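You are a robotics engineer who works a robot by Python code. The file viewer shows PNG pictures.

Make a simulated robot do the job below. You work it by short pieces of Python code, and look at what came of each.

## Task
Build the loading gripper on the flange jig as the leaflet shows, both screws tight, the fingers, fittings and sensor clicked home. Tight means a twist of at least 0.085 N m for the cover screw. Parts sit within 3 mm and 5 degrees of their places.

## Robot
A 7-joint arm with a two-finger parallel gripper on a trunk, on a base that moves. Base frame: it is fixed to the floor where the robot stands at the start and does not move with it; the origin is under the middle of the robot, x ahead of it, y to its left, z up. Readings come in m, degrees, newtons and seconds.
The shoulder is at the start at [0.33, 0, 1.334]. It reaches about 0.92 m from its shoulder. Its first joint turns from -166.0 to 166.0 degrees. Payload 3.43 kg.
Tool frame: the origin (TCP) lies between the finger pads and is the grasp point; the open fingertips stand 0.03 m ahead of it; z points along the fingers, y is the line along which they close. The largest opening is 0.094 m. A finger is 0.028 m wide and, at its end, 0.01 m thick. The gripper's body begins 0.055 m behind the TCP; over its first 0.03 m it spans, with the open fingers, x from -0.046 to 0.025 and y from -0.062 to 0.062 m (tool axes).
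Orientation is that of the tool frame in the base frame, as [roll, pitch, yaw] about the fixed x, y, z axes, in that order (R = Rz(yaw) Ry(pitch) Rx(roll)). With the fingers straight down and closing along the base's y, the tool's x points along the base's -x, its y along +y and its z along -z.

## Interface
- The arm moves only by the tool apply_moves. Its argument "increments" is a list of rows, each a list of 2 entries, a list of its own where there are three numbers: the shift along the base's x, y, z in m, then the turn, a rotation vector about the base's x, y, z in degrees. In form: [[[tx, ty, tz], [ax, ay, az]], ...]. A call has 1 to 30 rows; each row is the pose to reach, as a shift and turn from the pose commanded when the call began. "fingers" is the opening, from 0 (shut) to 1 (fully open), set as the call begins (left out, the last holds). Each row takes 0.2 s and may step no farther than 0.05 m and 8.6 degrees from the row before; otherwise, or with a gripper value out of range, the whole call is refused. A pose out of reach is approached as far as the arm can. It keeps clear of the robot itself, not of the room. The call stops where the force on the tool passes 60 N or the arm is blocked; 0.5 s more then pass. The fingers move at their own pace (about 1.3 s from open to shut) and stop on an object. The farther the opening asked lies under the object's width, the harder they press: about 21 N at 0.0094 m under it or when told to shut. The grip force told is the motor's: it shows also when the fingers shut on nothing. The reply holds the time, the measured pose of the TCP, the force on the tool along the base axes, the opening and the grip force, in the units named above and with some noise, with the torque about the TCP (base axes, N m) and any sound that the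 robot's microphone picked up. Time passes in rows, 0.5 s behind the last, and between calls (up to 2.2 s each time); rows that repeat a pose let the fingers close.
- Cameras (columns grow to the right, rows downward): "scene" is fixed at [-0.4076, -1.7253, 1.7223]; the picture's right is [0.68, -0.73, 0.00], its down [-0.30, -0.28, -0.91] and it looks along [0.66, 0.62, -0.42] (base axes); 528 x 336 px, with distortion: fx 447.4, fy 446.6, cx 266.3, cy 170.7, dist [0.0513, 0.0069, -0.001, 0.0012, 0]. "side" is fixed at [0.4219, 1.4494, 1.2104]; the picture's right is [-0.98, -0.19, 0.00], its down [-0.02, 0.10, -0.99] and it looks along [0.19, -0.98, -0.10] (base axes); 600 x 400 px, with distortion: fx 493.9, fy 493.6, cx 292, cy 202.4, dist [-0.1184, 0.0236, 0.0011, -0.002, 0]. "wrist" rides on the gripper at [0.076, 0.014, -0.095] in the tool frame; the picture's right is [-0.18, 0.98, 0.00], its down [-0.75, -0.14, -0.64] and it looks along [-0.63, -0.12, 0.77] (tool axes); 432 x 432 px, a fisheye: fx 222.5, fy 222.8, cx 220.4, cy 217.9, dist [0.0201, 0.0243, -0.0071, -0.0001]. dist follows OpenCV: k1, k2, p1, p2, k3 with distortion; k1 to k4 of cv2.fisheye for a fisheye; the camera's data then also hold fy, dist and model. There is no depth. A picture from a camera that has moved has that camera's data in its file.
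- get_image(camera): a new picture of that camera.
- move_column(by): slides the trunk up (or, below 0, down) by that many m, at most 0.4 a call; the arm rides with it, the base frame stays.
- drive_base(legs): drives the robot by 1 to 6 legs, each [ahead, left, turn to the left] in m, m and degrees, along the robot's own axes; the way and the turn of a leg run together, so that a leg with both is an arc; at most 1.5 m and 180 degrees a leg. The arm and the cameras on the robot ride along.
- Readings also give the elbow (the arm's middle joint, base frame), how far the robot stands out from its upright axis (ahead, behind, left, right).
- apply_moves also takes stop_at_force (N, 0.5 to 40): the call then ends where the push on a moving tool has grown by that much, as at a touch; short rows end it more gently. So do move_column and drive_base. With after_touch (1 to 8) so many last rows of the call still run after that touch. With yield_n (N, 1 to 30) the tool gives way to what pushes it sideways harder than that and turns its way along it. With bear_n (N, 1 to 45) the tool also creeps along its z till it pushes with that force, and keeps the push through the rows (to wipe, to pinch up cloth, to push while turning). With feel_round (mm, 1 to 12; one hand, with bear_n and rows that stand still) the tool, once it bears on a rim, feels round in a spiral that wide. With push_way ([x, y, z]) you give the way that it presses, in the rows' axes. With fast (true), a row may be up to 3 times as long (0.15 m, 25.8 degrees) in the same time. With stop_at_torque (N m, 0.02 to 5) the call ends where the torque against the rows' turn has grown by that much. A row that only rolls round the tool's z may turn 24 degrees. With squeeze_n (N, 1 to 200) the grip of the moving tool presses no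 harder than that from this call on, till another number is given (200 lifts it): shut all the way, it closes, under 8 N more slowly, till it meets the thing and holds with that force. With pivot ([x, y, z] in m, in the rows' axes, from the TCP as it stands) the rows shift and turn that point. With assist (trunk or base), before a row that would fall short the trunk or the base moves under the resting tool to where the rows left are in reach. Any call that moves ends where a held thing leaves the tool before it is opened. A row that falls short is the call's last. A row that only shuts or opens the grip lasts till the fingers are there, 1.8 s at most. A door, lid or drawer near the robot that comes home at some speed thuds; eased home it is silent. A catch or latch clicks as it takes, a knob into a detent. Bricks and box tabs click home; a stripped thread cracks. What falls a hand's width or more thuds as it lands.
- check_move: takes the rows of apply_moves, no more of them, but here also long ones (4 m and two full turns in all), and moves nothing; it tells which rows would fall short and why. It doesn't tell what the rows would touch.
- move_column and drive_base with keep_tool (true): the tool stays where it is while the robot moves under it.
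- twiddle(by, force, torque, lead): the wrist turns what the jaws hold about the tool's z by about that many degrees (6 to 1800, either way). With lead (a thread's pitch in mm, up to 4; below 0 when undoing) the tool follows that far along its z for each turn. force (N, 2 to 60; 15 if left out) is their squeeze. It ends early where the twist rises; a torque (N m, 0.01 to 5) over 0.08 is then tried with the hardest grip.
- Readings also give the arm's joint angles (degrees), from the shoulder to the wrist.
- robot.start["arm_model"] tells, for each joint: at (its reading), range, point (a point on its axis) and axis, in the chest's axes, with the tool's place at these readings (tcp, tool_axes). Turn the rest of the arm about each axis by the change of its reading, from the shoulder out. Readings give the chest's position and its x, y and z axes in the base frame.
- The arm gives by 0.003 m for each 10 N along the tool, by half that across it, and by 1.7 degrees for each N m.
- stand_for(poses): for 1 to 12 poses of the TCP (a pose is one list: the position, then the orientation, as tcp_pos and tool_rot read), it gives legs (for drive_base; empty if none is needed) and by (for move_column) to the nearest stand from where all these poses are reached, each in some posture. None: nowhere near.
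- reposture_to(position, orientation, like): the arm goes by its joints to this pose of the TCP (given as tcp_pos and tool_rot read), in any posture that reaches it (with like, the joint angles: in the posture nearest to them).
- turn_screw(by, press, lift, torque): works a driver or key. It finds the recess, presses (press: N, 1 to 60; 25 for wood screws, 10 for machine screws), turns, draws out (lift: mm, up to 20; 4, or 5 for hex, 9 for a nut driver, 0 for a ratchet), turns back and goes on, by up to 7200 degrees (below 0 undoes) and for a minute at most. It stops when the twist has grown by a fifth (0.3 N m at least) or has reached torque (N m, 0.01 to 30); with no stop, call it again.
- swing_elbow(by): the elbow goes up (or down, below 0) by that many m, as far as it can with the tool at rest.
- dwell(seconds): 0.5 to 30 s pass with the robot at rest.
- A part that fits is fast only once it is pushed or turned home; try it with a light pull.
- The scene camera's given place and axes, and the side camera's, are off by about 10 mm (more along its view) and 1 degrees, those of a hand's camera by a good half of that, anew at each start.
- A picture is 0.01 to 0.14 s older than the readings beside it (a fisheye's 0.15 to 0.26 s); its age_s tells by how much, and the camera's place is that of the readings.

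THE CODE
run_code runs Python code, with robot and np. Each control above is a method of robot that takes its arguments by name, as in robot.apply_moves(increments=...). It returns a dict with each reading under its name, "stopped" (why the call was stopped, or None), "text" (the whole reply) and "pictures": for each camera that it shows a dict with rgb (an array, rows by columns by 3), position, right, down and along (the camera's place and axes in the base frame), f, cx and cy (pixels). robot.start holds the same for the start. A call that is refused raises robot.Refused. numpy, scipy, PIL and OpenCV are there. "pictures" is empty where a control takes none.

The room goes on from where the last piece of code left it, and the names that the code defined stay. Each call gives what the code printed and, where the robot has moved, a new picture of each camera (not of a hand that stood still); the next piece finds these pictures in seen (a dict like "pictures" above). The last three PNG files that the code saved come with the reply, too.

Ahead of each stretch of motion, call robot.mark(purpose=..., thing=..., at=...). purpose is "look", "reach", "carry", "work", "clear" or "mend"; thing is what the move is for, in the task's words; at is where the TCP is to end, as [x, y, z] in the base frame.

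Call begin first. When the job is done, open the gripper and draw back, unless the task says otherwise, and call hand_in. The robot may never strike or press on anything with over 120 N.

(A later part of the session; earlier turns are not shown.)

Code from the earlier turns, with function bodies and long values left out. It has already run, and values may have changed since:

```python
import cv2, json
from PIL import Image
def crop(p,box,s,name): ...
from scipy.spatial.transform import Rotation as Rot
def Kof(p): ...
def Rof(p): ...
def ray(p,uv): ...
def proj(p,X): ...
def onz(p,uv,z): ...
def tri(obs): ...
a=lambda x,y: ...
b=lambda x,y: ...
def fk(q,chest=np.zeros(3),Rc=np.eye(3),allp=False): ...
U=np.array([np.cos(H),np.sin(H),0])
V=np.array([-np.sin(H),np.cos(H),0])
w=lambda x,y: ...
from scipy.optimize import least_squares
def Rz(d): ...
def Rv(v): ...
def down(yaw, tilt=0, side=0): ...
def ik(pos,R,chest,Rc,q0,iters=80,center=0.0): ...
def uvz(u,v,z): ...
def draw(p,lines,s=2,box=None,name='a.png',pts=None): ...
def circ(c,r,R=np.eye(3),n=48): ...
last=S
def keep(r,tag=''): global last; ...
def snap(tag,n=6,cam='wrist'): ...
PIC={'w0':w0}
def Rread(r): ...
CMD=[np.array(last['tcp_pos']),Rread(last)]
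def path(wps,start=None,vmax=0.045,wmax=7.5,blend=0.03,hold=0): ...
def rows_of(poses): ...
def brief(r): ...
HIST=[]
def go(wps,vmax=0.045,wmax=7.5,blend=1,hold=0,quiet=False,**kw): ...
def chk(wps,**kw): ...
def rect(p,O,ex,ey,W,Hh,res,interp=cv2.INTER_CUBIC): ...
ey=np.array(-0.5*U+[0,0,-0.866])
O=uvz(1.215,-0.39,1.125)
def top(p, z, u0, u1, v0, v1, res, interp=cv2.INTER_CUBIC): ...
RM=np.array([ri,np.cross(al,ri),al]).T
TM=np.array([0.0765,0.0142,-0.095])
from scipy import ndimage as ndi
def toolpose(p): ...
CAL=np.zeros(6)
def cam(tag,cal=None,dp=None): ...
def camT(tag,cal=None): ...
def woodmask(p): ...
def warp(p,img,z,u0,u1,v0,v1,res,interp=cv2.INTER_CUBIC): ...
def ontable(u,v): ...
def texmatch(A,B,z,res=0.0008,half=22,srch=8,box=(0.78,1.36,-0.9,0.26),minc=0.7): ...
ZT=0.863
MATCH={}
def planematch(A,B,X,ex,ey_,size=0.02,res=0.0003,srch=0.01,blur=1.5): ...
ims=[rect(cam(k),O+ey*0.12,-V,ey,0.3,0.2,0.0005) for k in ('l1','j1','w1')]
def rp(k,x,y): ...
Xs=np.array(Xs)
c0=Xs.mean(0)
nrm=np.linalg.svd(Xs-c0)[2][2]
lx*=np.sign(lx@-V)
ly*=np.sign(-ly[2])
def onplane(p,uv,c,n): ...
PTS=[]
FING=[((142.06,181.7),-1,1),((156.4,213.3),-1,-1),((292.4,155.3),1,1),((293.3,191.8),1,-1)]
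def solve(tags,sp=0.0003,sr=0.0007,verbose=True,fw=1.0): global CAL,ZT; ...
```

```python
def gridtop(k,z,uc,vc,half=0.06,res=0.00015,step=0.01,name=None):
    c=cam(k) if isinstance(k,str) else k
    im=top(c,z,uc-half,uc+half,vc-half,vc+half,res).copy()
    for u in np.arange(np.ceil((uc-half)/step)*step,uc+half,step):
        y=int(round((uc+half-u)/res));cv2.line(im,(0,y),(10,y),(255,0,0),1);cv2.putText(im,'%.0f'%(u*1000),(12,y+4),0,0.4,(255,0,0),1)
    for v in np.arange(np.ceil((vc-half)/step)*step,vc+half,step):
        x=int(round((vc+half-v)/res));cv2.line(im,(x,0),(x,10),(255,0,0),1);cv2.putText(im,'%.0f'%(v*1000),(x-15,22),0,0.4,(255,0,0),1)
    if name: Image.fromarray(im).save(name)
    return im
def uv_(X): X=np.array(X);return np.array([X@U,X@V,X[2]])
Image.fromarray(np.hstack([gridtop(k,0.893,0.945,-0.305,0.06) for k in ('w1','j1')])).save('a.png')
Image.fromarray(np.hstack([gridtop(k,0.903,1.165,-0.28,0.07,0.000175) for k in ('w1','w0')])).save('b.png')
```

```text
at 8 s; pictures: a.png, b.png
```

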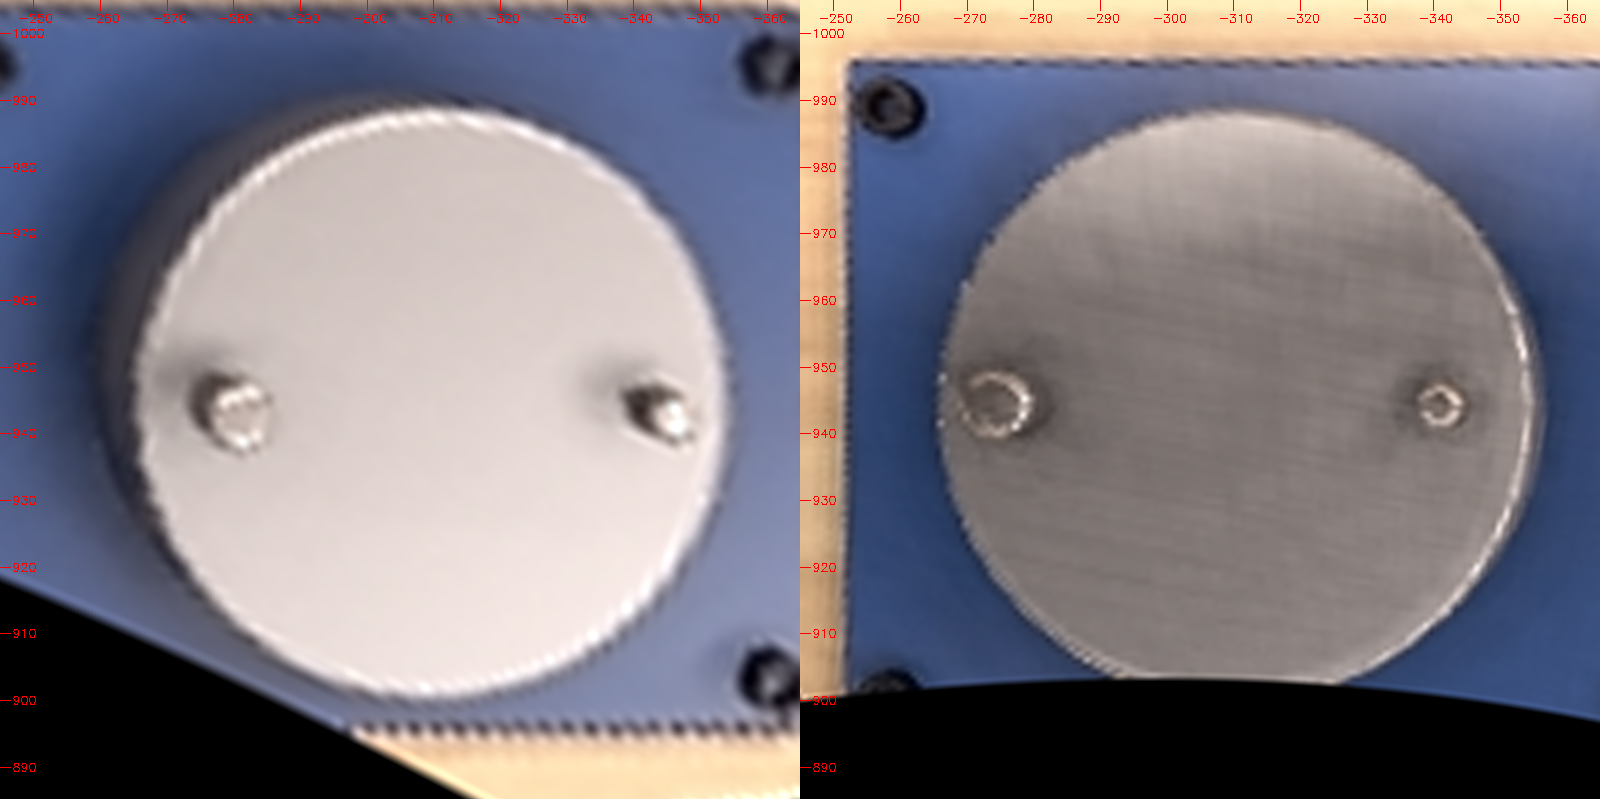

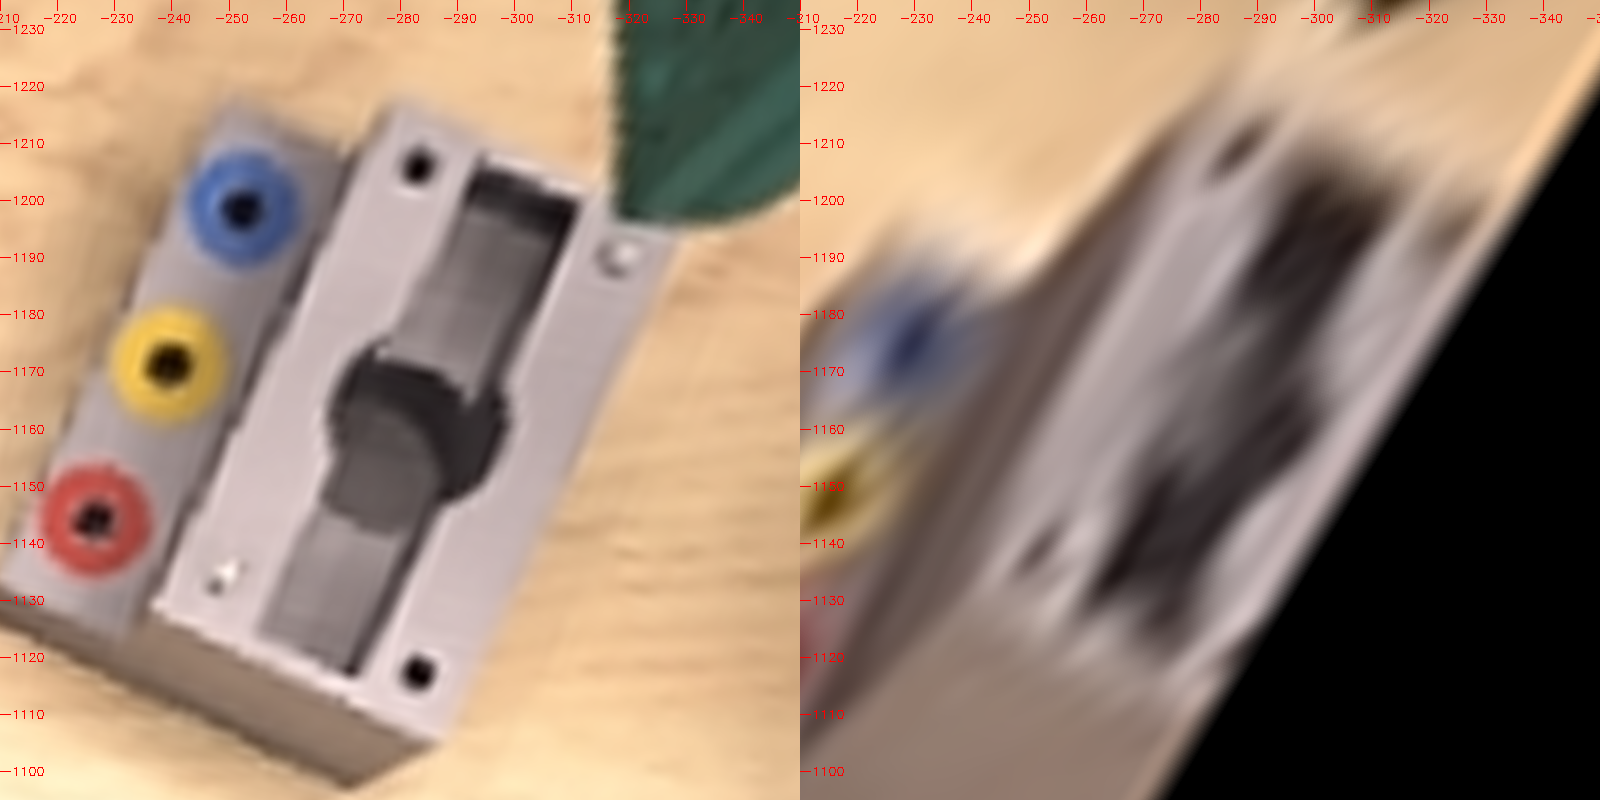

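```python
def now():
    p=robot.get_image(camera='wrist')['pictures']['wrist'];return toolpose(p)
def sync():
    t,R=now();CMD[0],CMD[1]=t,R
def hd(R): return np.degrees(np.arctan2(-R[1,0],-R[0,0]))
def show(tag=None):
    t,R=now() if tag is None else toolpose(PIC[tag])
    print('tool uvz',uv_(t)*1000,'heading',round(hd(R),2),'z axis u,v deg',np.degrees([R[:,2]@U,R[:,2]@V]),'| vs cmd mm',uv_(t-CMD[0])*1000,'| reading-cam',uv_(np.array(last['tcp_pos'])-t)*1000)
sync()
T=uvz(1.158,-0.280,0.975)
robot.mark(purpose='reach',thing='gripper body',at=list(map(float,uvz(1.158,-0.280,0.921))))
r=go([(uvz(1.06,-0.30,0.995),down(-36)),(T,down(-50))],fingers=0.82)
p=snap('b1',8);show('b1')
gridtop('b1',0.907,1.16,-0.275,0.075,0.00015,name='a.png');
```

```text
t 10.0 pos [0.9399, -0.7348, 0.975] rot [-180.0, 0.0, 130.6] F [-0.1, -0.1, -1.0] T [-0.02, -0.01, 0.01] gap 0.0769 grip 0.2 stopped None
    joint angles: [-38.9, 74.1, 97.6, 93.4, -73.6, -83.6, -31.2]
    joints allow a turn about the tool's z of: [200.0, -160.0]
    cmd [ 0.9376 -0.735   0.975 ] err mm [2.3 0.2 0. ]
tool uvz [1158.8656 -280.4704  974.2402] heading -49.54 z axis u,v deg [ 0.0037 -0.0457] | vs cmd mm [ 0.8656 -0.4704 -0.7598] | reading-cam [1.1236 1.6011 0.7598]
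at 10 s; pictures: scene, wrist, side, a.png
```

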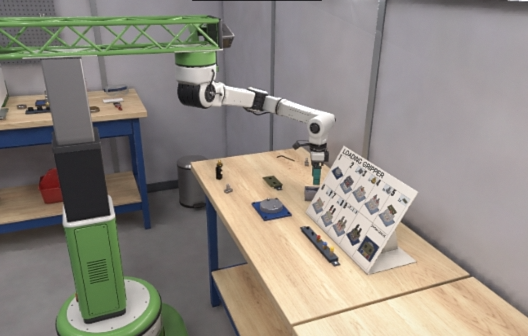

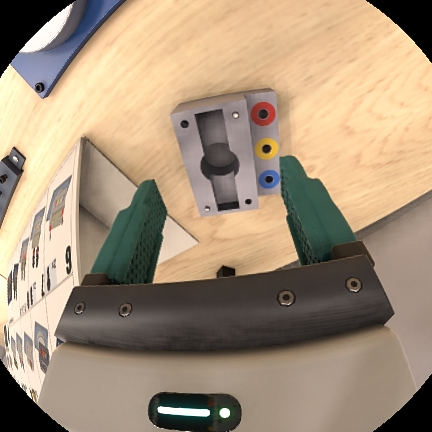

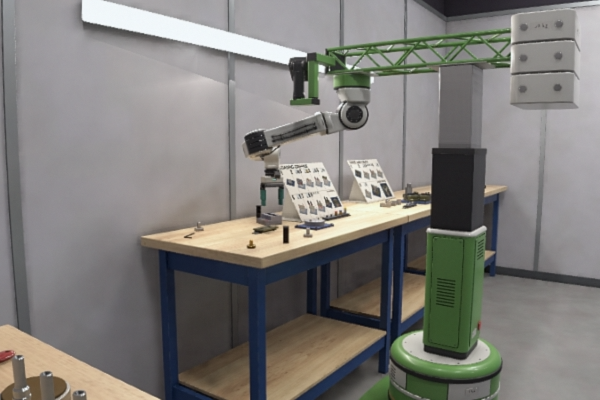

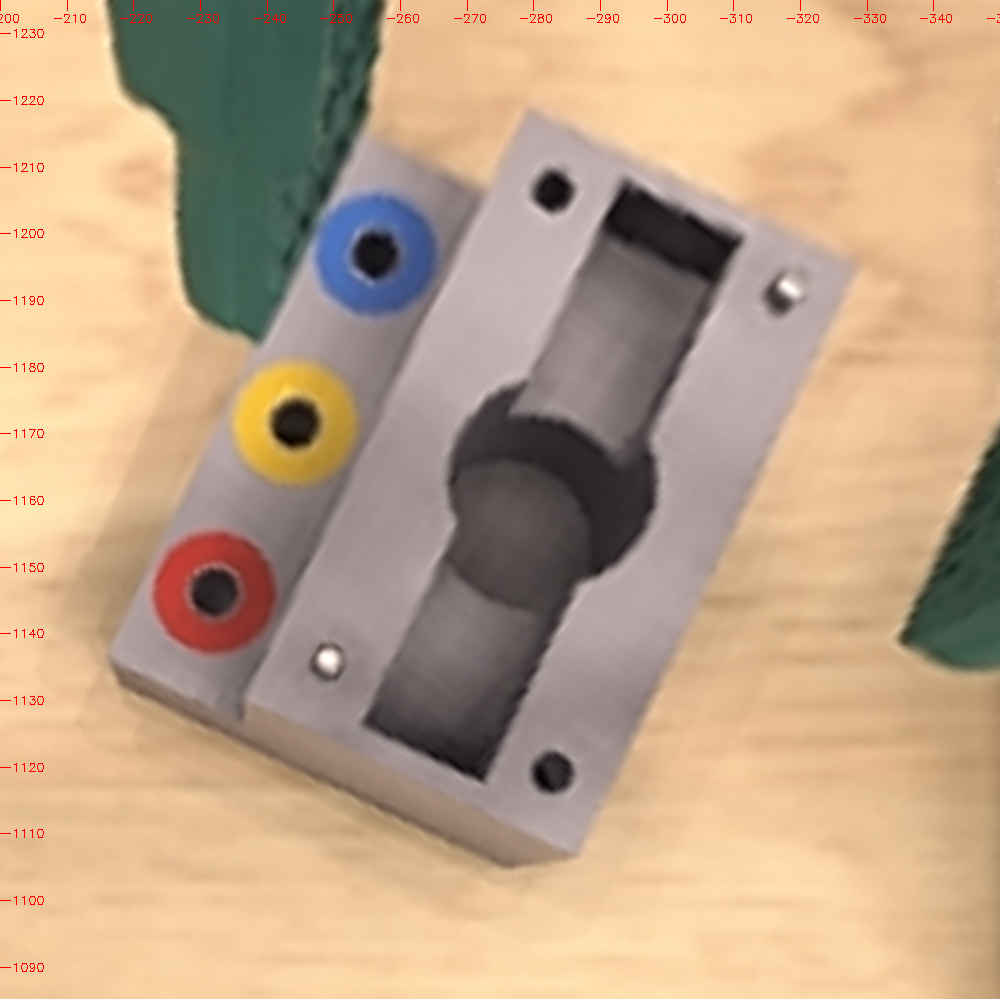

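```python
TAGS=['w0','w1','l1','j1']
def addtex(k,others,srch=6):
    if k not in TAGS: TAGS.append(k)
    for o in others:
        MATCH[(o,k)]=texmatch(cam(o),cam(k),ZT,srch=srch,minc=0.75);m=MATCH[(o,k)]
        print(o,k,len(m),np.median([x[4] for x in m],0)*1000 if m else None)
addtex('b1',['w1','j1'])
def blob(k,X,rad,fn=lambda im:-im.mean(2),res=0.0001,pad=1.5,q=0.5):
    """centre of a round blob near X on the level plane through X -> pixel, point, radius"""
    c=cam(k) if isinstance(k,str) else k
    X=np.array(X,float)
    for it in range(3):
        h=rad*pad;n=int(h/res)
        im=rect(c,X+(U+V)*n*res,-V,-U,(2*n+1.5)*res,(2*n+1.5)*res,res).astype(float)
        g=fn(im);yy,xx=np.mgrid[-n:n+1,-n:n+1]*res;rr=np.hypot(xx,yy)
        lo=np.median(g[(rr>rad*(pad-0.2))&(rr<h)]);hi=np.percentile(g[rr<rad],80)
        m=(g>lo+(hi-lo)*q)&(rr<h);lab,nl=ndi.label(m)
        i=np.argmax(ndi.sum(rr<rad,lab,range(1,nl+1)))+1;m=ndi.binary_fill_holes(lab==i)
        X=X-V*xx[m].mean()-U*yy[m].mean()
    return proj(c,X),X,np.sqrt(m.sum()/np.pi)*res
feat={'h1':(1.2065,-0.2828,0.907,0.003),'h2':(1.119,-0.2829,0.907,0.003),'pb':(1.197,-0.2563,0.907,0.0035),'py':(1.1715,-0.2443,0.907,0.0035),'pr':(1.146,-0.232,0.907,0.0035)}
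FB={}
for nm,(u,v,z,rad) in feat.items():
    uvb=proj(cam('b1'),uvz(u,v,z));z=0.907 if nm[0]=='h' else 0.887
    X=onz(cam('b1'),uvb,z);fn=lambda im:-im.max(2)
    o=[blob(k,X,rad,fn) for k in ('b1','w1')]
    FB[nm]=[('b1',o[0][0],0.15),('w1',o[1][0],0.2)];PTS.append(FB[nm]);print(nm,o[0][2],o[1][2])
solve(TAGS)
for nm,obs in FB.items():
    X,e=tri([(cam(k),uv) for k,uv,s in obs]);print(nm,uv_(X)*1000,e)
```

```text
w1 b1 108 [ 0.6728 -3.162 ]
j1 b1 30 [ 0.6634 -2.9859]
h1 0.0029478568304477553 0.002649889825863412
h2 0.0030601759510732584 0.0027010484244701137
pb 0.003759382787980004 0.0033320637494037566
py 0.003971029055741722 0.0035971234164775463
pr 0.00391044843109704 0.0032361080413741924
rot deg [-0.0796 -0.4072  0.268 ] +- [0.0382 0.0445 0.0674]
shift mm [-1.51    1.0305  1.8563] +- [0.4977 0.2307 0.6037]
ZT 0.8630345525263768 0.0006932915251210691 fing [ 1.8757 -0.5429 -0.2565]
rms [0.8, 0.97, 0.87, 0.56, 0.66, 0.29, 0.43, 0.77, 1.78]
w0 [-0.0896  0.0769  0.009 ] [0.1464 0.8778 0.0846]
w1 [-0.0207  0.0161 -0.034 ] [ 0.4911 -1.0108  0.0921]
l1 [ 0.0336 -0.0047 -0.0217] [-0.0371  0.2608  0.0169]
j1 [ 0.0942 -0.034   0.0358] [ 0.127  -0.4881  0.2515]
b1 [-0.0507  0.0177  0.0445] [-1.6028  1.6711 -0.5055]
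h1 [1205.183  -282.6914  904.9603] [array([-0.,  0.]), array([ 0., -0.])]
h2 [1117.281  -282.6372  904.912 ] [array([-0., -0.]), array([0., 0.])]
pb [1207.6331 -258.596   885.3715] [array([-0., -0.]), array([-0.,  0.])]
py [1178.9414 -244.977   885.588 ] [array([0. , 0.1]), array([-0., -0.])]
pr [1150.5404 -231.3077  885.0397] [array([0., 0.]), array([-0., -0.])]
at 10 s; pictures: none, as the robot has not moved
```

```python
solve(TAGS,sp=0.001,sr=0.0015)
for nm,obs in FB.items():
    X,e=tri([(cam(k),uv) for k,uv,s in obs]);print(nm,uv_(X)*1000,e)
for k in ('w1','l1','j1','b1'):
    c=cam(k);p=PIC[k];t,R=toolpose(p)
    print(k,'fit',uv_(c['t'])*1000,round(hd(c['R']),2),'cam',uv_(t)*1000,round(hd(R),2),'read',uv_(p['tcp'])*1000,p['rot'])
for h in HIST:
    r=h[2];pos,R=fk(r['joint angles'],np.array(r['chest position']),np.array(r['chest axes']).T)
    print('cmd',uv_(h[0])*1000,'fk',uv_(pos)*1000,round(hd(R),2),r['chest position'],r['robot x, y, heading'])
```

```text
rot deg [-0.094  -0.356   0.3135] +- [0.0591 0.0659 0.1225]
shift mm [-1.7788  1.0811  2.424 ] +- [0.8259 0.341  1.3029]
ZT 0.8627462105974028 0.0014274696632151013 fing [ 1.7726 -0.1768 -0.2889]
rms [0.78, 0.97, 0.89, 0.54, 0.66, 0.23, 0.34, 0.72, 0.67]
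w0 [-0.131   0.0671 -0.0274] [1.3817 0.7195 0.1493]
w1 [-0.0126  0.0239 -0.0231] [ 0.8387 -1.4857  0.0937]
l1 [ 0.0593 -0.0098 -0.057 ] [-0.156   0.4981 -0.1241]
j1 [ 0.0933 -0.0502  0.0551] [ 0.3334 -0.6185  0.415 ]
b1 [-0.0778  0.0268  0.0599] [-1.4679  1.5433 -0.3999]
h1 [1205.3092 -282.7563  904.6421] [array([-0.,  0.]), array([ 0., -0.])]
h2 [1117.5334 -282.6456  904.6925] [array([-0., -0.]), array([0., 0.])]
pb [1207.7581 -258.6962  885.0748] [array([-0., -0.]), array([-0.,  0.])]
py [1179.1237 -245.0846  885.2995] [array([0. , 0.1]), array([-0., -0.])]
pr [1150.771  -231.4194  884.7723] [array([0., 0.]), array([-0., -0.])]
w1 fit [1110.5363 -164.1611 1133.6364] -24.17 cam [1109.157  -163.157  1133.5427] -24.15 read [1111.2971 -164.7901 1135.3   ] [-179.9    0.   155.9]
l1 fit [1083.5286 -538.4785 1086.0641] -24.67 cam [1083.8772 -538.8671 1086.1882] -24.56 read [1082.7633 -539.1278 1085.4   ] [179.6  42.9 155.2]
j1 fit [1019.589  -388.8862  990.0698] -24.78 cam [1019.0291 -388.4617  989.6548] -24.84 read [1018.8484 -388.028   989.1   ] [-179.8    0.   155.2]
b1 fit [1156.8899 -279.6748  973.8404] -49.48 cam [1158.8656 -280.4704  974.2402] -49.54 read [1159.9892 -278.8694  975.    ] [-180.     0.   130.6]
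cmd [1085. -540. 1085.] fk [1083.5815 -538.9908 1085.8656] -24.68 [0.5612, -0.4624, 1.3322] [0.2589, -0.3282, -24.1]
cmd [1020. -390.  990.] fk [1019.226  -388.3672  989.9079] -24.8 [0.561, -0.4628, 1.333] [0.2589, -0.3283, -24.1]
cmd [1158. -280.  975.] fk [1158.7264 -279.4221  975.3043] -49.47 [0.5611, -0.4628, 1.3334] [0.259, -0.3283, -24.1]
at 10 s; pictures: none, as the robot has not moved
```

```python
def solve2(tags,sp,sr,fw,intr):
    n=len(tags)
    def mk(k,x,i):
        c=cam(k,x[:6],x[14+6*i:20+6*i]);c['f']=c['f']*(1+x[10]);c['fy']=c['fy']*(1+x[10]);c['cx']=c['cx']+x[11]*222;c['cy']=c['cy']+x[12]*222;c['dist']=c['dist']+np.array([x[13],0,0,0]);return c
    def res(x,parts=False):
        cal=x[:6];z=x[6];cs={k:mk(k,x,i) for i,k in enumerate(tags)};R_=[]
        for (A_,B_),m in MATCH.items():
            if not m: continue
            XA=onz(cs[A_],[t[0] for t in m],z).reshape(-1,3);XB=onz(cs[B_],[t[1] for t in m],z).reshape(-1,3)
            R_.append(np.einsum('nij,nj->ni',np.array([t[2] for t in m]),XA-XB).ravel())
        rr=[]
        for obs in PTS:
            X,_=tri([(cs[k],uv) for k,uv,s in obs]);rr+=[(proj(cs[k],X)-uv)/s for k,uv,s in obs]
        R_.append(np.ravel(rr))
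        ct=camT('w1',cal)
        for kk in ('f','fy','cx','cy','dist'): ct[kk]=cs['w1'][kk]
        R_.append(np.ravel([(proj(ct,[sx*(0.014+x[9]),sy*(0.047+x[7]),0.03+x[8]])-uv)/0.4*fw for uv,sy,sx in FING]))
        R_.append(np.r_[cal[:3]/0.01,cal[3:]/0.005,x[7]/0.001,x[8]/0.0007,x[9]/0.0005,x[10:14]/intr])
        dp=x[14:].reshape(n,6);wt=np.array([3. if k=='w0' else 1. for k in tags])[:,None]
        R_.append((np.c_[dp[:,:3]/sr,dp[:,3:]/sp]/wt).ravel())
        return R_ if parts else np.concatenate(R_)
    x0=np.r_[CAL,ZT,0,0,0,0,0,0,0,np.zeros(6*n)]
    s=least_squares(res,x0,loss='soft_l1',f_scale=1.5,x_scale=0.001)
    print('cost',s.cost,'rot',np.degrees(s.x[:3]),'shift',s.x[3:6]*1000,'ZT',s.x[6],'fing',s.x[7:10]*1000,'intr',s.x[10:14])
    print('rms',[round(float(np.sqrt(np.mean(q**2))),2) for q in res(s.x,True) if len(q)])
    for i,k in enumerate(tags): print('  ',k,np.degrees(s.x[14+6*i:17+6*i]),uv_(s.x[17+6*i:20+6*i])*1000)
solve2(TAGS,0.0004,0.001,0.01,1e-5)
solve2(TAGS,0.0004,0.001,1,0.01)
solve2(TAGS,0.0004,0.001,0.01,0.01)
```

```text
cost 110.56132609503294 rot [-0.0841 -0.388   0.4264] shift [-2.1445 -5.0474  0.3119] ZT 0.865102018747161 fing [ 0.0087 -0.0042 -0.0004] intr [ 0. -0.  0. -0.]
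rms [0.79, 0.97, 0.88, 0.54, 0.65, 0.25, 0.17, 0.42, 0.88]
   w0 [-0.1117  0.0839 -0.0224] [-0.5955  0.5551 -0.065 ]
   w1 [-0.0184  0.0214 -0.0334] [ 0.7253 -1.0915 -0.0717]
   l1 [ 0.0453 -0.0137 -0.0284] [-0.0414  0.3072  0.0784]
   j1 [ 0.1064 -0.0347  0.0421] [-0.2601 -0.1243  0.3821]
   b1 [-0.0651  0.0204  0.0471] [-0.0828  0.204  -0.381 ]
cost 116.57998046462183 rot [ 0.0317 -0.5555  0.3861] shift [-0.4895  1.3645  1.4644] ZT 0.8625805394914601 fing [ 1.9657 -0.355  -0.2041] intr [ 0.0056 -0.0016 -0.0003 -0.003 ]
rms [0.8, 0.98, 0.88, 0.53, 0.66, 0.23, 0.35, 0.7, 1.14]
   w0 [-0.1256  0.1004 -0.0244] [ 0.0246  0.7999 -0.6042]
   w1 [-0.035   0.027  -0.0208] [ 0.5683 -0.4923  0.3338]
   l1 [ 0.0353 -0.0036 -0.0215] [-0.15    0.1818 -0.0084]
   j1 [ 0.1121 -0.019   0.0474] [ 0.4849 -0.3406  0.2098]
   b1 [-0.0812 -0.0047  0.0213] [-1.5676  0.8532 -0.582 ]
cost 106.9781384271326 rot [ 0.0212 -0.5332  0.5059] shift [-1.0436 -3.8473 -0.0328] ZT 0.864651742744074 fing [ 0.0093 -0.0038 -0.0003] intr [ 0.0046 -0.0014  0.0001 -0.0023]
rms [0.8, 0.97, 0.88, 0.52, 0.65, 0.23, 0.15, 0.44, 0.8]
   w0 [-0.1313  0.1045 -0.0355] [-0.334   0.4745 -0.6639]
   w1 [-0.0295  0.0336 -0.0265] [ 0.4174 -0.8044  0.1037]
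   l1 [ 0.0366 -0.011  -0.0204] [-0.0476  0.2539  0.0964]
   j1 [ 0.1303 -0.0259  0.0454] [-0.1429 -0.0722  0.2746]
   b1 [-0.0754 -0.001   0.025 ] [-0.0417  0.2337 -0.4865]
at 10 s; pictures: none, as the robot has not moved
```

```python
solve(TAGS,sp=0.001,sr=0.0015,verbose=False)
def ptop(k,C,ang,hx,hy,res=0.0001,marks=None,step=0.01):
    """level view about point C; picture right = direction ang (deg, base), up = ang+90"""
    c=cam(k) if isinstance(k,str) else k
    ex=Rz(ang)[:,0];eyy=Rz(ang)[:,1]
    im=rect(c,np.array(C)-ex*hx+eyy*hy,ex,-eyy,2*hx+res/2,2*hy+res/2,res).copy()
    for t in np.arange(-np.floor(hx/step),np.floor(hx/step)+1)*step:
        x=int(round((t+hx)/res));cv2.line(im,(x,0),(x,10),(255,0,0),1);cv2.putText(im,'%.0f'%(t*1000),(x-10,22),0,0.4,(255,0,0),1)
    for t in np.arange(-np.floor(hy/step),np.floor(hy/step)+1)*step:
        y=int(round((hy-t)/res));cv2.line(im,(0,y),(10,y),(255,0,0),1);cv2.putText(im,'%.0f'%(t*1000),(12,y+4),0,0.4,(255,0,0),1)
    for m in marks or []:
        f=lambda x,y:(int(round((x+hx)/res)),int(round((hy-y)/res)))
        if len(m)==3: cv2.circle(im,f(m[0],m[1]),int(round(m[2]/res)),(0,255,0),1,cv2.LINE_AA)
        else: cv2.rectangle(im,f(m[0]-m[2]/2,m[1]-m[3]/2),f(m[0]+m[2]/2,m[1]+m[3]/2),(0,255,0),1)
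    return im
F={nm:tri([(cam(k),uv) for k,uv,s in obs])[0] for nm,obs in FB.items()}
BC=(F['h1']+F['h2'])/2;d=F['pr']-F['pb'];BA=np.degrees(np.arctan2(d[1],d[0]))
print(uv_(BC),BA)
for nm in F: print(nm,Rz(BA).T@(F[nm]-BC)*1000)
Image.fromarray(ptop('b1',BC,BA,0.06,0.06,marks=[(0,0,0.096,0.055),(0,0,0.0155),(0,0,0.09,0.019)])).save('a.png')
Image.fromarray(ptop('b1',BC-[0,0,0.0198],BA,0.06,0.06,marks=[(0,-0.04,0.096,0.025)])).save('b.png')
```

```text
[ 1.1614 -0.2827  0.9047] 129.92197431060444
h1 [-39.6107 -18.8982  -0.0252]
h2 [39.6107 18.8982  0.0252]
pb [-31.4319 -41.6577 -19.5925]
py [  0.273  -41.5727 -19.3678]
pr [ 31.7468 -41.6577 -19.895 ]
at 10 s; pictures: a.png, b.png
```

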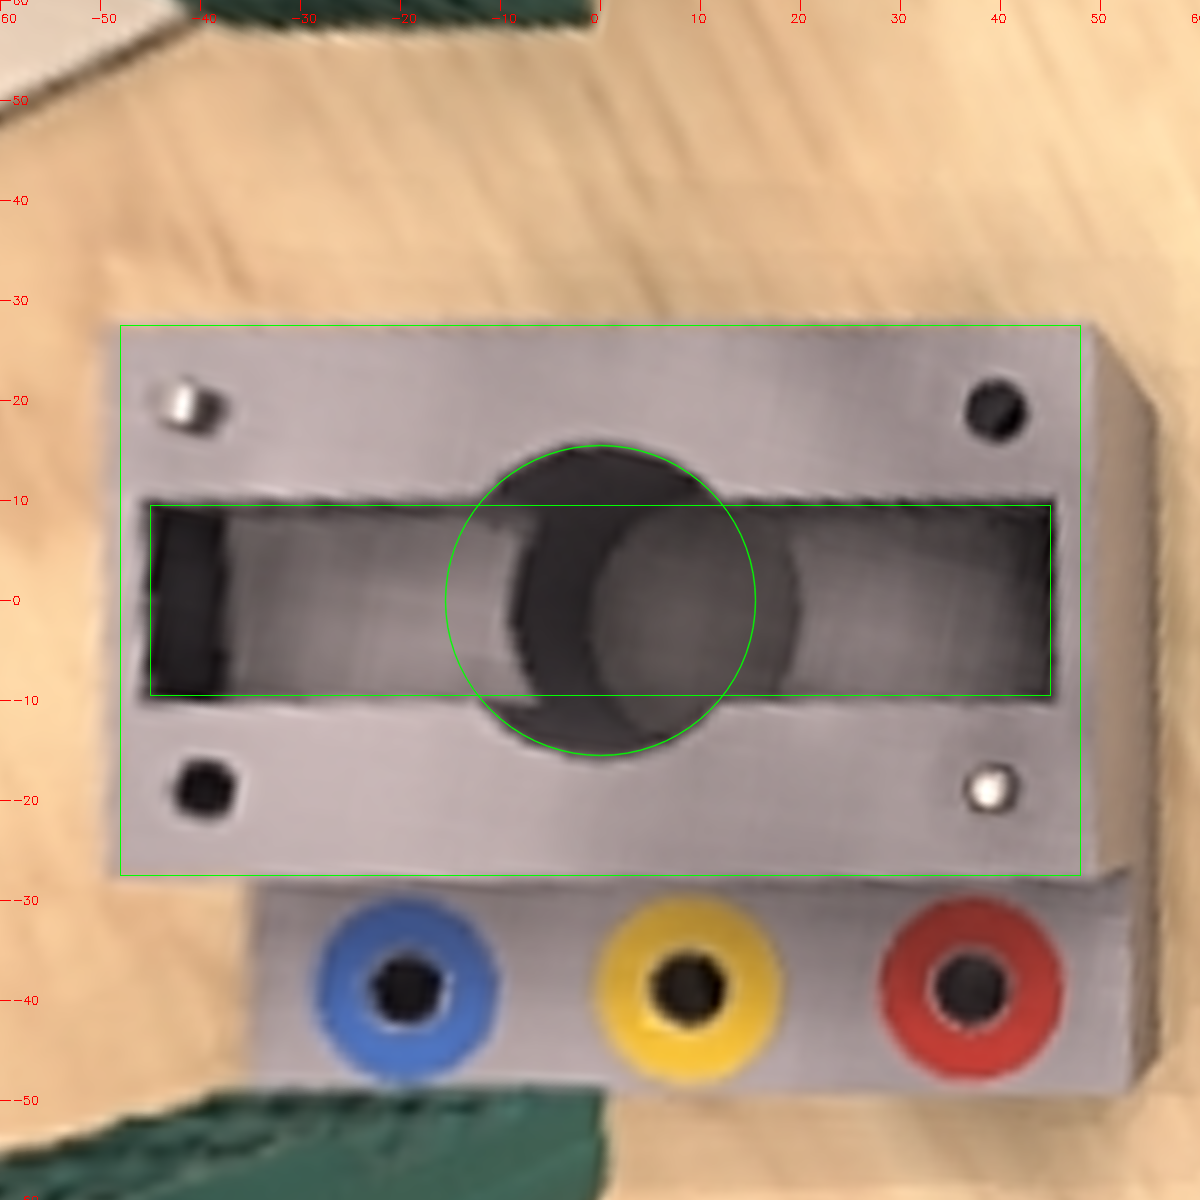

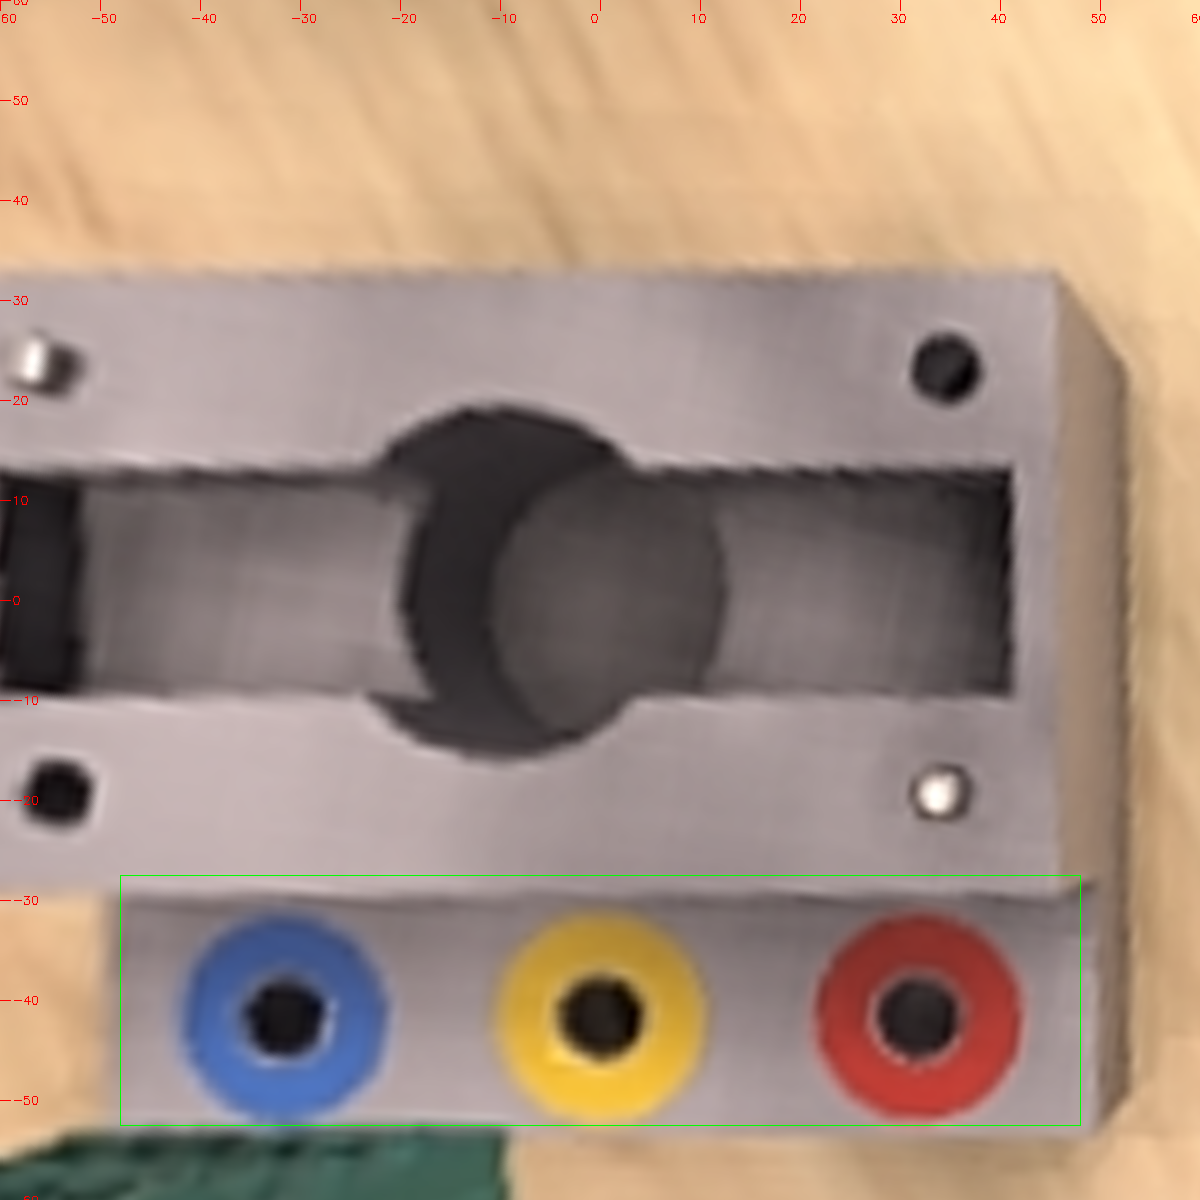

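```python
def usefit(k):
    c=cam(k);CMD[0],CMD[1]=c['t'].copy(),c['R'].copy()
def grip(f,n=1,**kw):
    r=robot.apply_moves(increments=[[[0,0,0],[0,0,0]]]*n,fingers=f,**kw);keep(r);brief(r);return r
usefit('b1')
G=np.r_[BC[:2],0.919]
r=go([(G+[0,0,0.02],down(BA-180)),(G,down(BA-180),0.015)],vmax=0.03)
r=grip(0.0)
p=snap('b2',8);show('b2')
```

```text
t 11.5 pos [0.9416, -0.7395, 0.9187] rot [179.8, -0.2, 129.6] F [-0.3, 0.1, 0.1] T [-0.02, 0.01, -0.01] gap 0.0769 grip 0.1 stopped None
    joint angles: [-37.1, 69.8, 100.9, 87.8, -69.7, -79.3, -28.4]
    joints allow a turn about the tool's z of: [200.0, -170.0]
    cmd [ 0.9396 -0.7389  0.919 ] err mm [ 2.  -0.6 -0.3]
t 12.8 pos [0.9419, -0.7391, 0.9195] rot [179.7, -0.1, 129.6] F [0.2, 2.4, 1.1] T [-0.18, -0.03, 0.05] gap 0.056 grip 20.5 stopped None
    mean force: [0.49, 1.09, 0.44]
    joint angles: [-37.2, 69.8, 100.9, 87.7, -69.7, -79.3, -28.3]
    joints allow a turn about the tool's z of: [200.0, -170.0]
tool uvz [1161.8083 -282.7234  917.7535] heading -50.25 z axis u,v deg [-0.0233  0.2765] | vs cmd mm [ 0.387  -0.0224 -1.2465] | reading-cam [1.784  0.7706 1.7465]
at 13 s; pictures: scene, wrist, side
```

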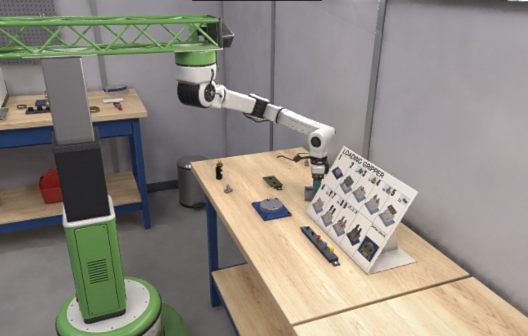

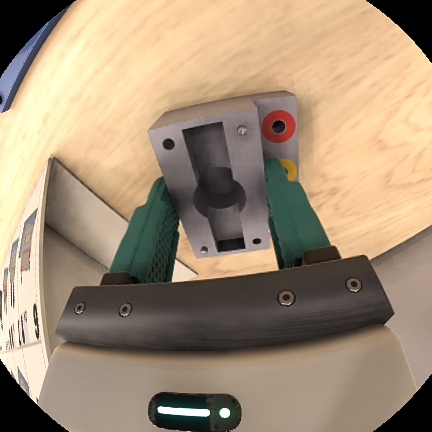

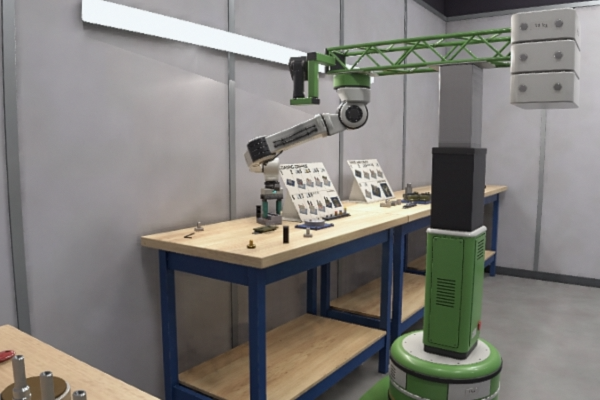

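```python
JC=uvz(0.9445,-0.3102,0.893)
T=JC+[0,0,0.056+0.02]
wps=[(G+[0,0,0.04],down(BA-180),0.03),(uvz(1.06,-0.29,0.985),down(5)),(T,down(65.5))]
t=robot.check_move(increments=rows_of([(np.array(w_[0]),w_[1]) for w_ in wps]+[(T-[0,0,0.02],down(65.5))]))['text'];print(t)
if t.startswith('every'):
    robot.mark(purpose='carry',thing='gripper body',at=list(map(float,JC+[0,0,0.056])))
    r=go(wps)
    p=snap('b3',8);show('b3')
```

```text
every row is in reach
t 17.1 pos [0.7322, -0.6762, 0.9688] rot [179.6, -0.2, -115.0] F [-0.7, 0.0, -5.8] T [-0.05, -0.03, -0.02] gap 0.056 grip 21.1 stopped None
    joint angles: [-49.5, 53.6, 100.9, 130.1, -55.5, -105.3, -168.8]
    joints allow a turn about the tool's z of: [360.0, -10.0]
    cmd [ 0.7308 -0.6739  0.969 ] err mm [ 1.4 -2.3 -0.2]
tool uvz [ 946.9948 -311.4189  969.8346] heading 65.11 z axis u,v deg [-0.404  -0.1231] | vs cmd mm [ 2.4948 -1.2189  0.8346] | reading-cam [-0.3056 -0.2586 -1.0346]
at 17 s; pictures: scene, wrist, side
```

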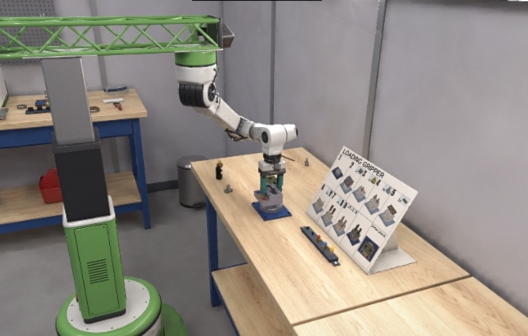

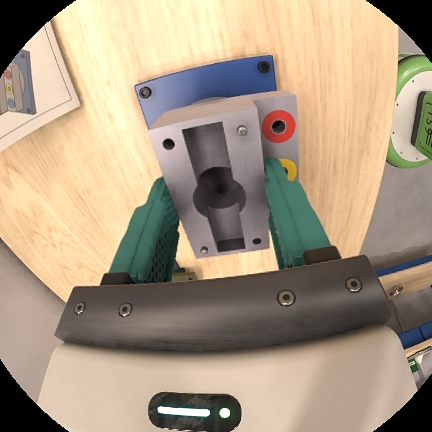

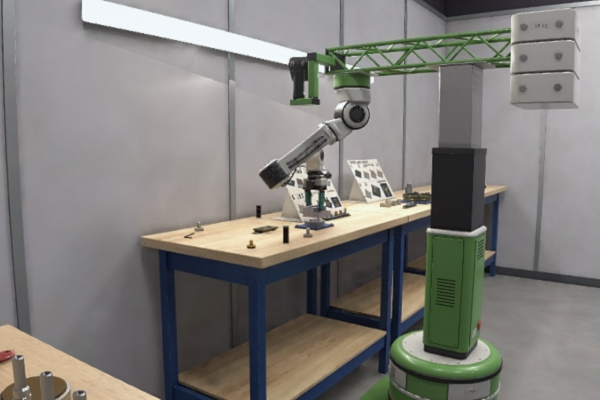

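```python
print(last['elbow'])
addtex('b2',['b1','w1'])
addtex('b3',['w1','j1'],srch=10)
fnd=lambda im:-im.max(2)
BOLT={}
for nm,(du,dv),ks in [('FR',(0.048,-0.058),['w1','j1','b3']),('NR',(-0.048,-0.058),['w1','b3']),('FL',(0.048,0.058),['w1','j1','b1'])]:
    X=uvz(0.9445+du,-0.3102+dv,0.874)
    o=[(k,blob(k,X,0.005,fnd,pad=1.5,q=0.55)) for k in ks]
    print(nm,[(k,np.round(uv_(t[1])*1000,1),round(t[2]*1000,2)) for k,t in o])
    BOLT[nm]=[(k,t[0],0.3) for k,t in o]
solve(TAGS,sp=0.001,sr=0.0015)
for nm,obs in BOLT.items():
    X,e=tri([(cam(k),uv) for k,uv,s in obs]);print(nm,uv_(X)*1000,e)
Image.fromarray(np.hstack([ptop(k,uvz(0.9445,-0.3102,0.871),-114.5,0.08,0.07,0.0003) for k in ('w1','j1','b3')])).save('a.png')
```

```text
[0.8432, -0.3683, 1.109]
b1 b2 54 [-0.7469 -0.1713]
w1 b2 61 [-0.8825  0.0429]
w1 b3 72 [ 2.4628 -2.4819]
j1 b3 16 [ 2.0042 -2.2112]
FR [('w1', array([ 993.8, -373.5,  874. ]), np.float64(5.15)), ('j1', array([ 993.7, -373.3,  874. ]), np.float64(5.15)), ('b3', array([ 995.6, -375.4,  874. ]), np.float64(5.18))]
NR [('w1', array([ 896.5, -373. ,  874. ]), np.float64(5.15)), ('b3', array([ 897.9, -374.8,  874. ]), np.float64(5.03))]
Traceback (most recent call last):
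  File "code24", line 9, in <module>
    o=[(k,blob(k,X,0.005,fnd,pad=1.5,q=0.55)) for k in ks]
          ~~~~^^^^^^^^^^^^^^^^^^^^^^^^^^^^^^
  File "code18", line 19, in blob
    i=np.argmax(ndi.sum(rr<rad,lab,range(1,nl+1)))+1;m=ndi.binary_fill_holes(lab==i)
      ~~~~~~~~~^^^^^^^^^^^^^^^^^^^^^^^^^^^^^^^^^^^
ValueError: attempt to get argmax of an empty sequence
at 17 s; pictures: none, as the robot has not moved
```

```python
X=uvz(0.9938,-0.247,0.874)
o=[(k,blob(k,X,0.005,fnd,pad=1.5,q=0.55)) for k in ('w1','j1','b1')]
print([(k,np.round(uv_(t[1])*1000,1),round(t[2]*1000,2)) for k,t in o]);BOLT['FL']=[(k,t[0],0.3) for k,t in o]
solve(TAGS,sp=0.001,sr=0.0015)
for nm,obs in BOLT.items():
    X,e=tri([(cam(k),uv) for k,uv,s in obs]);print(nm,uv_(X)*1000,e)
Image.fromarray(np.hstack([ptop(k,uvz(0.9445,-0.3102,0.871),-114.5,0.08,0.07,0.0003) for k in ('w1','j1','b3')])).save('a.png')
```

```text
Traceback (most recent call last):
  File "code25", line 3, in <module>
    o=[(k,blob(k,X,0.005,fnd,pad=1.5,q=0.55)) for k in ('w1','j1','b1')]
          ~~~~^^^^^^^^^^^^^^^^^^^^^^^^^^^^^^
  File "code18", line 19, in blob
    i=np.argmax(ndi.sum(rr<rad,lab,range(1,nl+1)))+1;m=ndi.binary_fill_holes(lab==i)
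      ~~~~~~~~~^^^^^^^^^^^^^^^^^^^^^^^^^^^^^^^^^^^
ValueError: attempt to get argmax of an empty sequence
at 17 s; pictures: none, as the robot has not moved
```

```python
o=[(k,blob(k,X,0.005,fnd,pad=1.5,q=0.55)) for k in ('w1','j1')]
print([(k,np.round(uv_(t[1])*1000,1),round(t[2]*1000,2)) for k,t in o]);BOLT['FL']=[(k,t[0],0.3) for k,t in o]
t=blob('b1',uvz(0.9938,-0.3735,0.874),0.005,fnd,pad=1.5,q=0.55);print(uv_(t[1]));BOLT['FR'].append(('b1',t[0],0.3))
solve(TAGS,sp=0.001,sr=0.0015)
for nm,obs in BOLT.items():
    X,e=tri([(cam(k),uv) for k,uv,s in obs]);print(nm,uv_(X)*1000,e)
Image.fromarray(np.hstack([ptop(k,uvz(0.9445,-0.3102,0.871),-114.5,0.08,0.07,0.0003) for k in ('w1','j1','b3')])).save('a.png')
```

```text
[('w1', array([ 994.1, -247.6,  874. ]), np.float64(5.01)), ('j1', array([ 994. , -247.7,  874. ]), np.float64(5.31))]
[ 0.9939 -0.3733  0.874 ]
rot deg [-0.1042 -0.3404  0.2497] +- [0.0448 0.0516 0.1157]
shift mm [-2.7079  0.7957  3.7278] +- [0.5803 0.2699 1.0145]
ZT 0.8612683800053694 0.0011662746837431204 fing [ 1.1876 -0.3145 -0.4454]
rms [0.79, 0.99, 0.9, 0.53, 0.66, 0.44, 0.47, 0.89, 1.09, 0.26, 0.4, 0.65, 0.8]
w0 [-0.1542  0.0644 -0.056 ] [1.174  0.4613 0.0341]
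w1 [ 0.0251  0.0512 -0.0326] [ 1.3857 -1.8125  0.0464]
l1 [ 0.062  -0.0084 -0.0627] [-0.1587  0.6231 -1.007 ]
j1 [ 0.066  -0.067   0.0409] [ 0.8418 -0.7979  0.2756]
b1 [-0.0688  0.0437  0.0504] [-0.6336  1.6806 -0.5595]
b2 [-0.0035  0.082  -0.0532] [-0.6399 -0.5261  1.3567]
b3 [0.1323 0.0115 0.1548] [-0.5889  0.6689  0.033 ]
FR [ 995.2212 -373.6904  872.3553] [array([ 0.1, -0.1]), array([-0.2,  0.1]), array([-0. ,  0.1]), array([-0.1,  0. ])]
NR [ 897.54   -373.6101  872.098 ] [array([-0. , -0.1]), array([-0.3, -0.1])]
FL [ 995.4182 -247.856   872.4847] [array([ 0., -0.]), array([-0.,  0.])]
at 17 s; pictures: a.png
```

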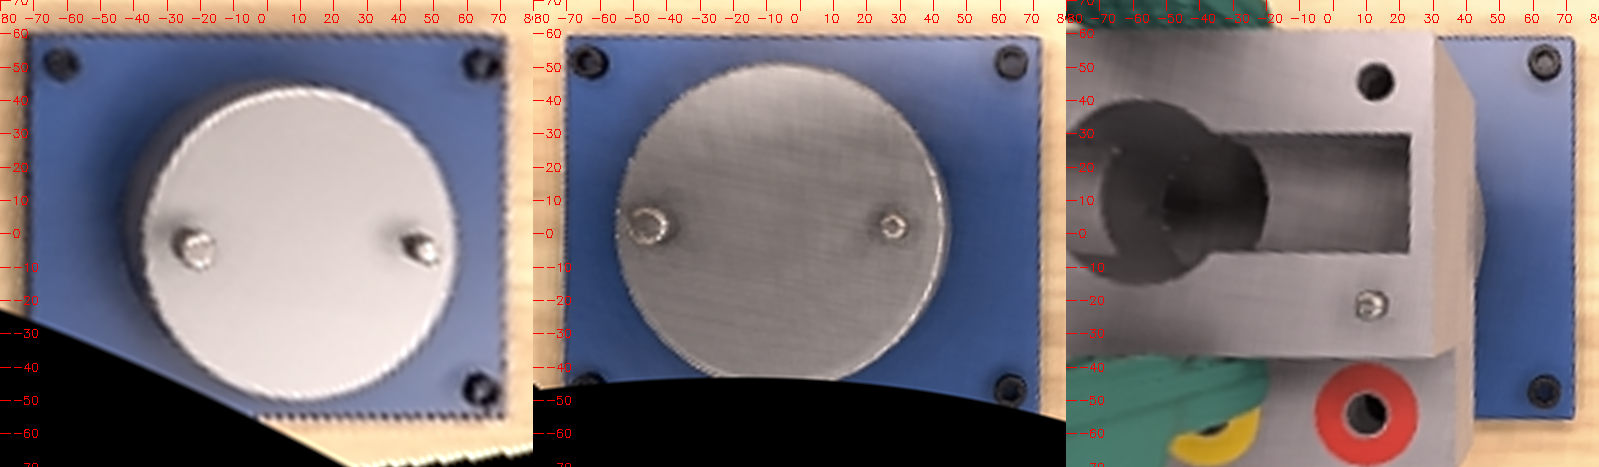

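```python
PTS+=list(BOLT.values())
def T3(obs): return tri([(cam(k),uv) for k,uv,s in obs])[0]
F={nm:T3(o) for nm,o in FB.items()};BC=(F['h1']+F['h2'])/2;d=F['pr']-F['pb'];BA=np.degrees(np.arctan2(d[1],d[0]))
BM={nm:Rz(BA).T@(F[nm]-BC) for nm in F};print(uv_(BC),BA,{k:v*1000 for k,v in BM.items()})
Bt={nm:T3(o) for nm,o in BOLT.items()}
JC=(Bt['NR']+Bt['FL'])/2;d=Bt['FR']-Bt['FL'];d2=Bt['FR']-Bt['NR']
JA=np.degrees(np.arctan2(d[1],d[0]));print('jig',uv_(JC),JA,np.degrees(np.arctan2(d2[1],d2[0]))-90)
# body in the hand from b2/b3
def pnp(c,obs,X0,R0,wt=None):
    def res(x):
        R=Rot.from_rotvec(x[3:]).as_matrix()@R0
        return np.r_[np.ravel([(proj(c,X0+x[:3]+R@m)-uv)/0.2 for m,uv in obs]),x[3:5]/(wt or 0.01)]
    s=least_squares(res,np.zeros(6),x_scale=0.001)
    return X0+s.x[:3],Rot.from_rotvec(s.x[3:]).as_matrix()@R0,s.fun[:-2]*0.2
c2=cam('b2');rel=c2['R'].T@(BC-c2['t'])
for k in ('b2','b3'):
    c=cam(k);X0=c['t']+c['R']@rel;R0=c['R']@c2['R'].T@Rz(BA)
    obs=[(BM[nm],blob(k,X0+R0@BM[nm],0.0032 if nm[0]=='h' else 0.004,fnd)[0]) for nm in ('h1','h2','pr')]
    X,R,e=pnp(c,obs,X0,R0,0.003);print(k,uv_(X)*1000,np.degrees(np.arctan2(R[1,0],R[0,0])),'tilt',np.degrees(uv_(R[:,2])[:2]),'in tool',c['R'].T@(X-c['t'])*1000,e,[o[1] for o in obs])
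Image.fromarray(np.hstack([ptop(k,np.r_[JC[:2],0.891],JA,0.05,0.05,0.000125,marks=[(0,0,0.0445),(-0.032,0,0.005),(0.032,0,0.0035)]) for k in ('w1','j1')])).save('a.png')
Image.fromarray(ptop('b3',X,np.degrees(np.arctan2(R[1,0],R[0,0])),0.06,0.06,marks=[(0,0,0.1,0.056),(0,0,0.0155),(0,0,0.092,0.02)])).save('b.png')
```

```text
[ 1.1628 -0.2827  0.9032] 129.9780530326579 {'h1': array([-39.6356, -18.8821,  -0.1264]), 'h2': array([39.6356, 18.8821,  0.1264]), 'pb': array([-31.4357, -41.6439, -19.6789]), 'py': array([  0.2684, -41.5593, -19.4296]), 'pr': array([ 31.7485, -41.6439, -19.9136])}
jig [ 0.9465 -0.3107  0.8723] -114.5897216755522 -114.54709899697278
b2 [1162.3347 -283.6815  903.1956] 129.6859700671916 tilt [-0.0315  0.0559] in tool [-0.9479  0.1466 15.9121] [ 0.0555 -0.1219 -0.1093 -0.0245  0.0677  0.1315] [array([256.4168, 240.883 ]), array([168.2354, 143.8654]), array([278.0822, 126.2927])]
b3 [ 945.8801 -310.1809  953.9983] -114.73009674873099 tilt [ 0.2551 -0.2766] in tool [-0.8751  0.1752 15.8711] [ 0.0026 -0.1333 -0.0988  0.0239  0.1068  0.082 ] [array([256.5337, 240.8797]), array([168.208, 143.705]), array([278.0658, 126.231 ])]
at 17 s; pictures: a.png, b.png
```

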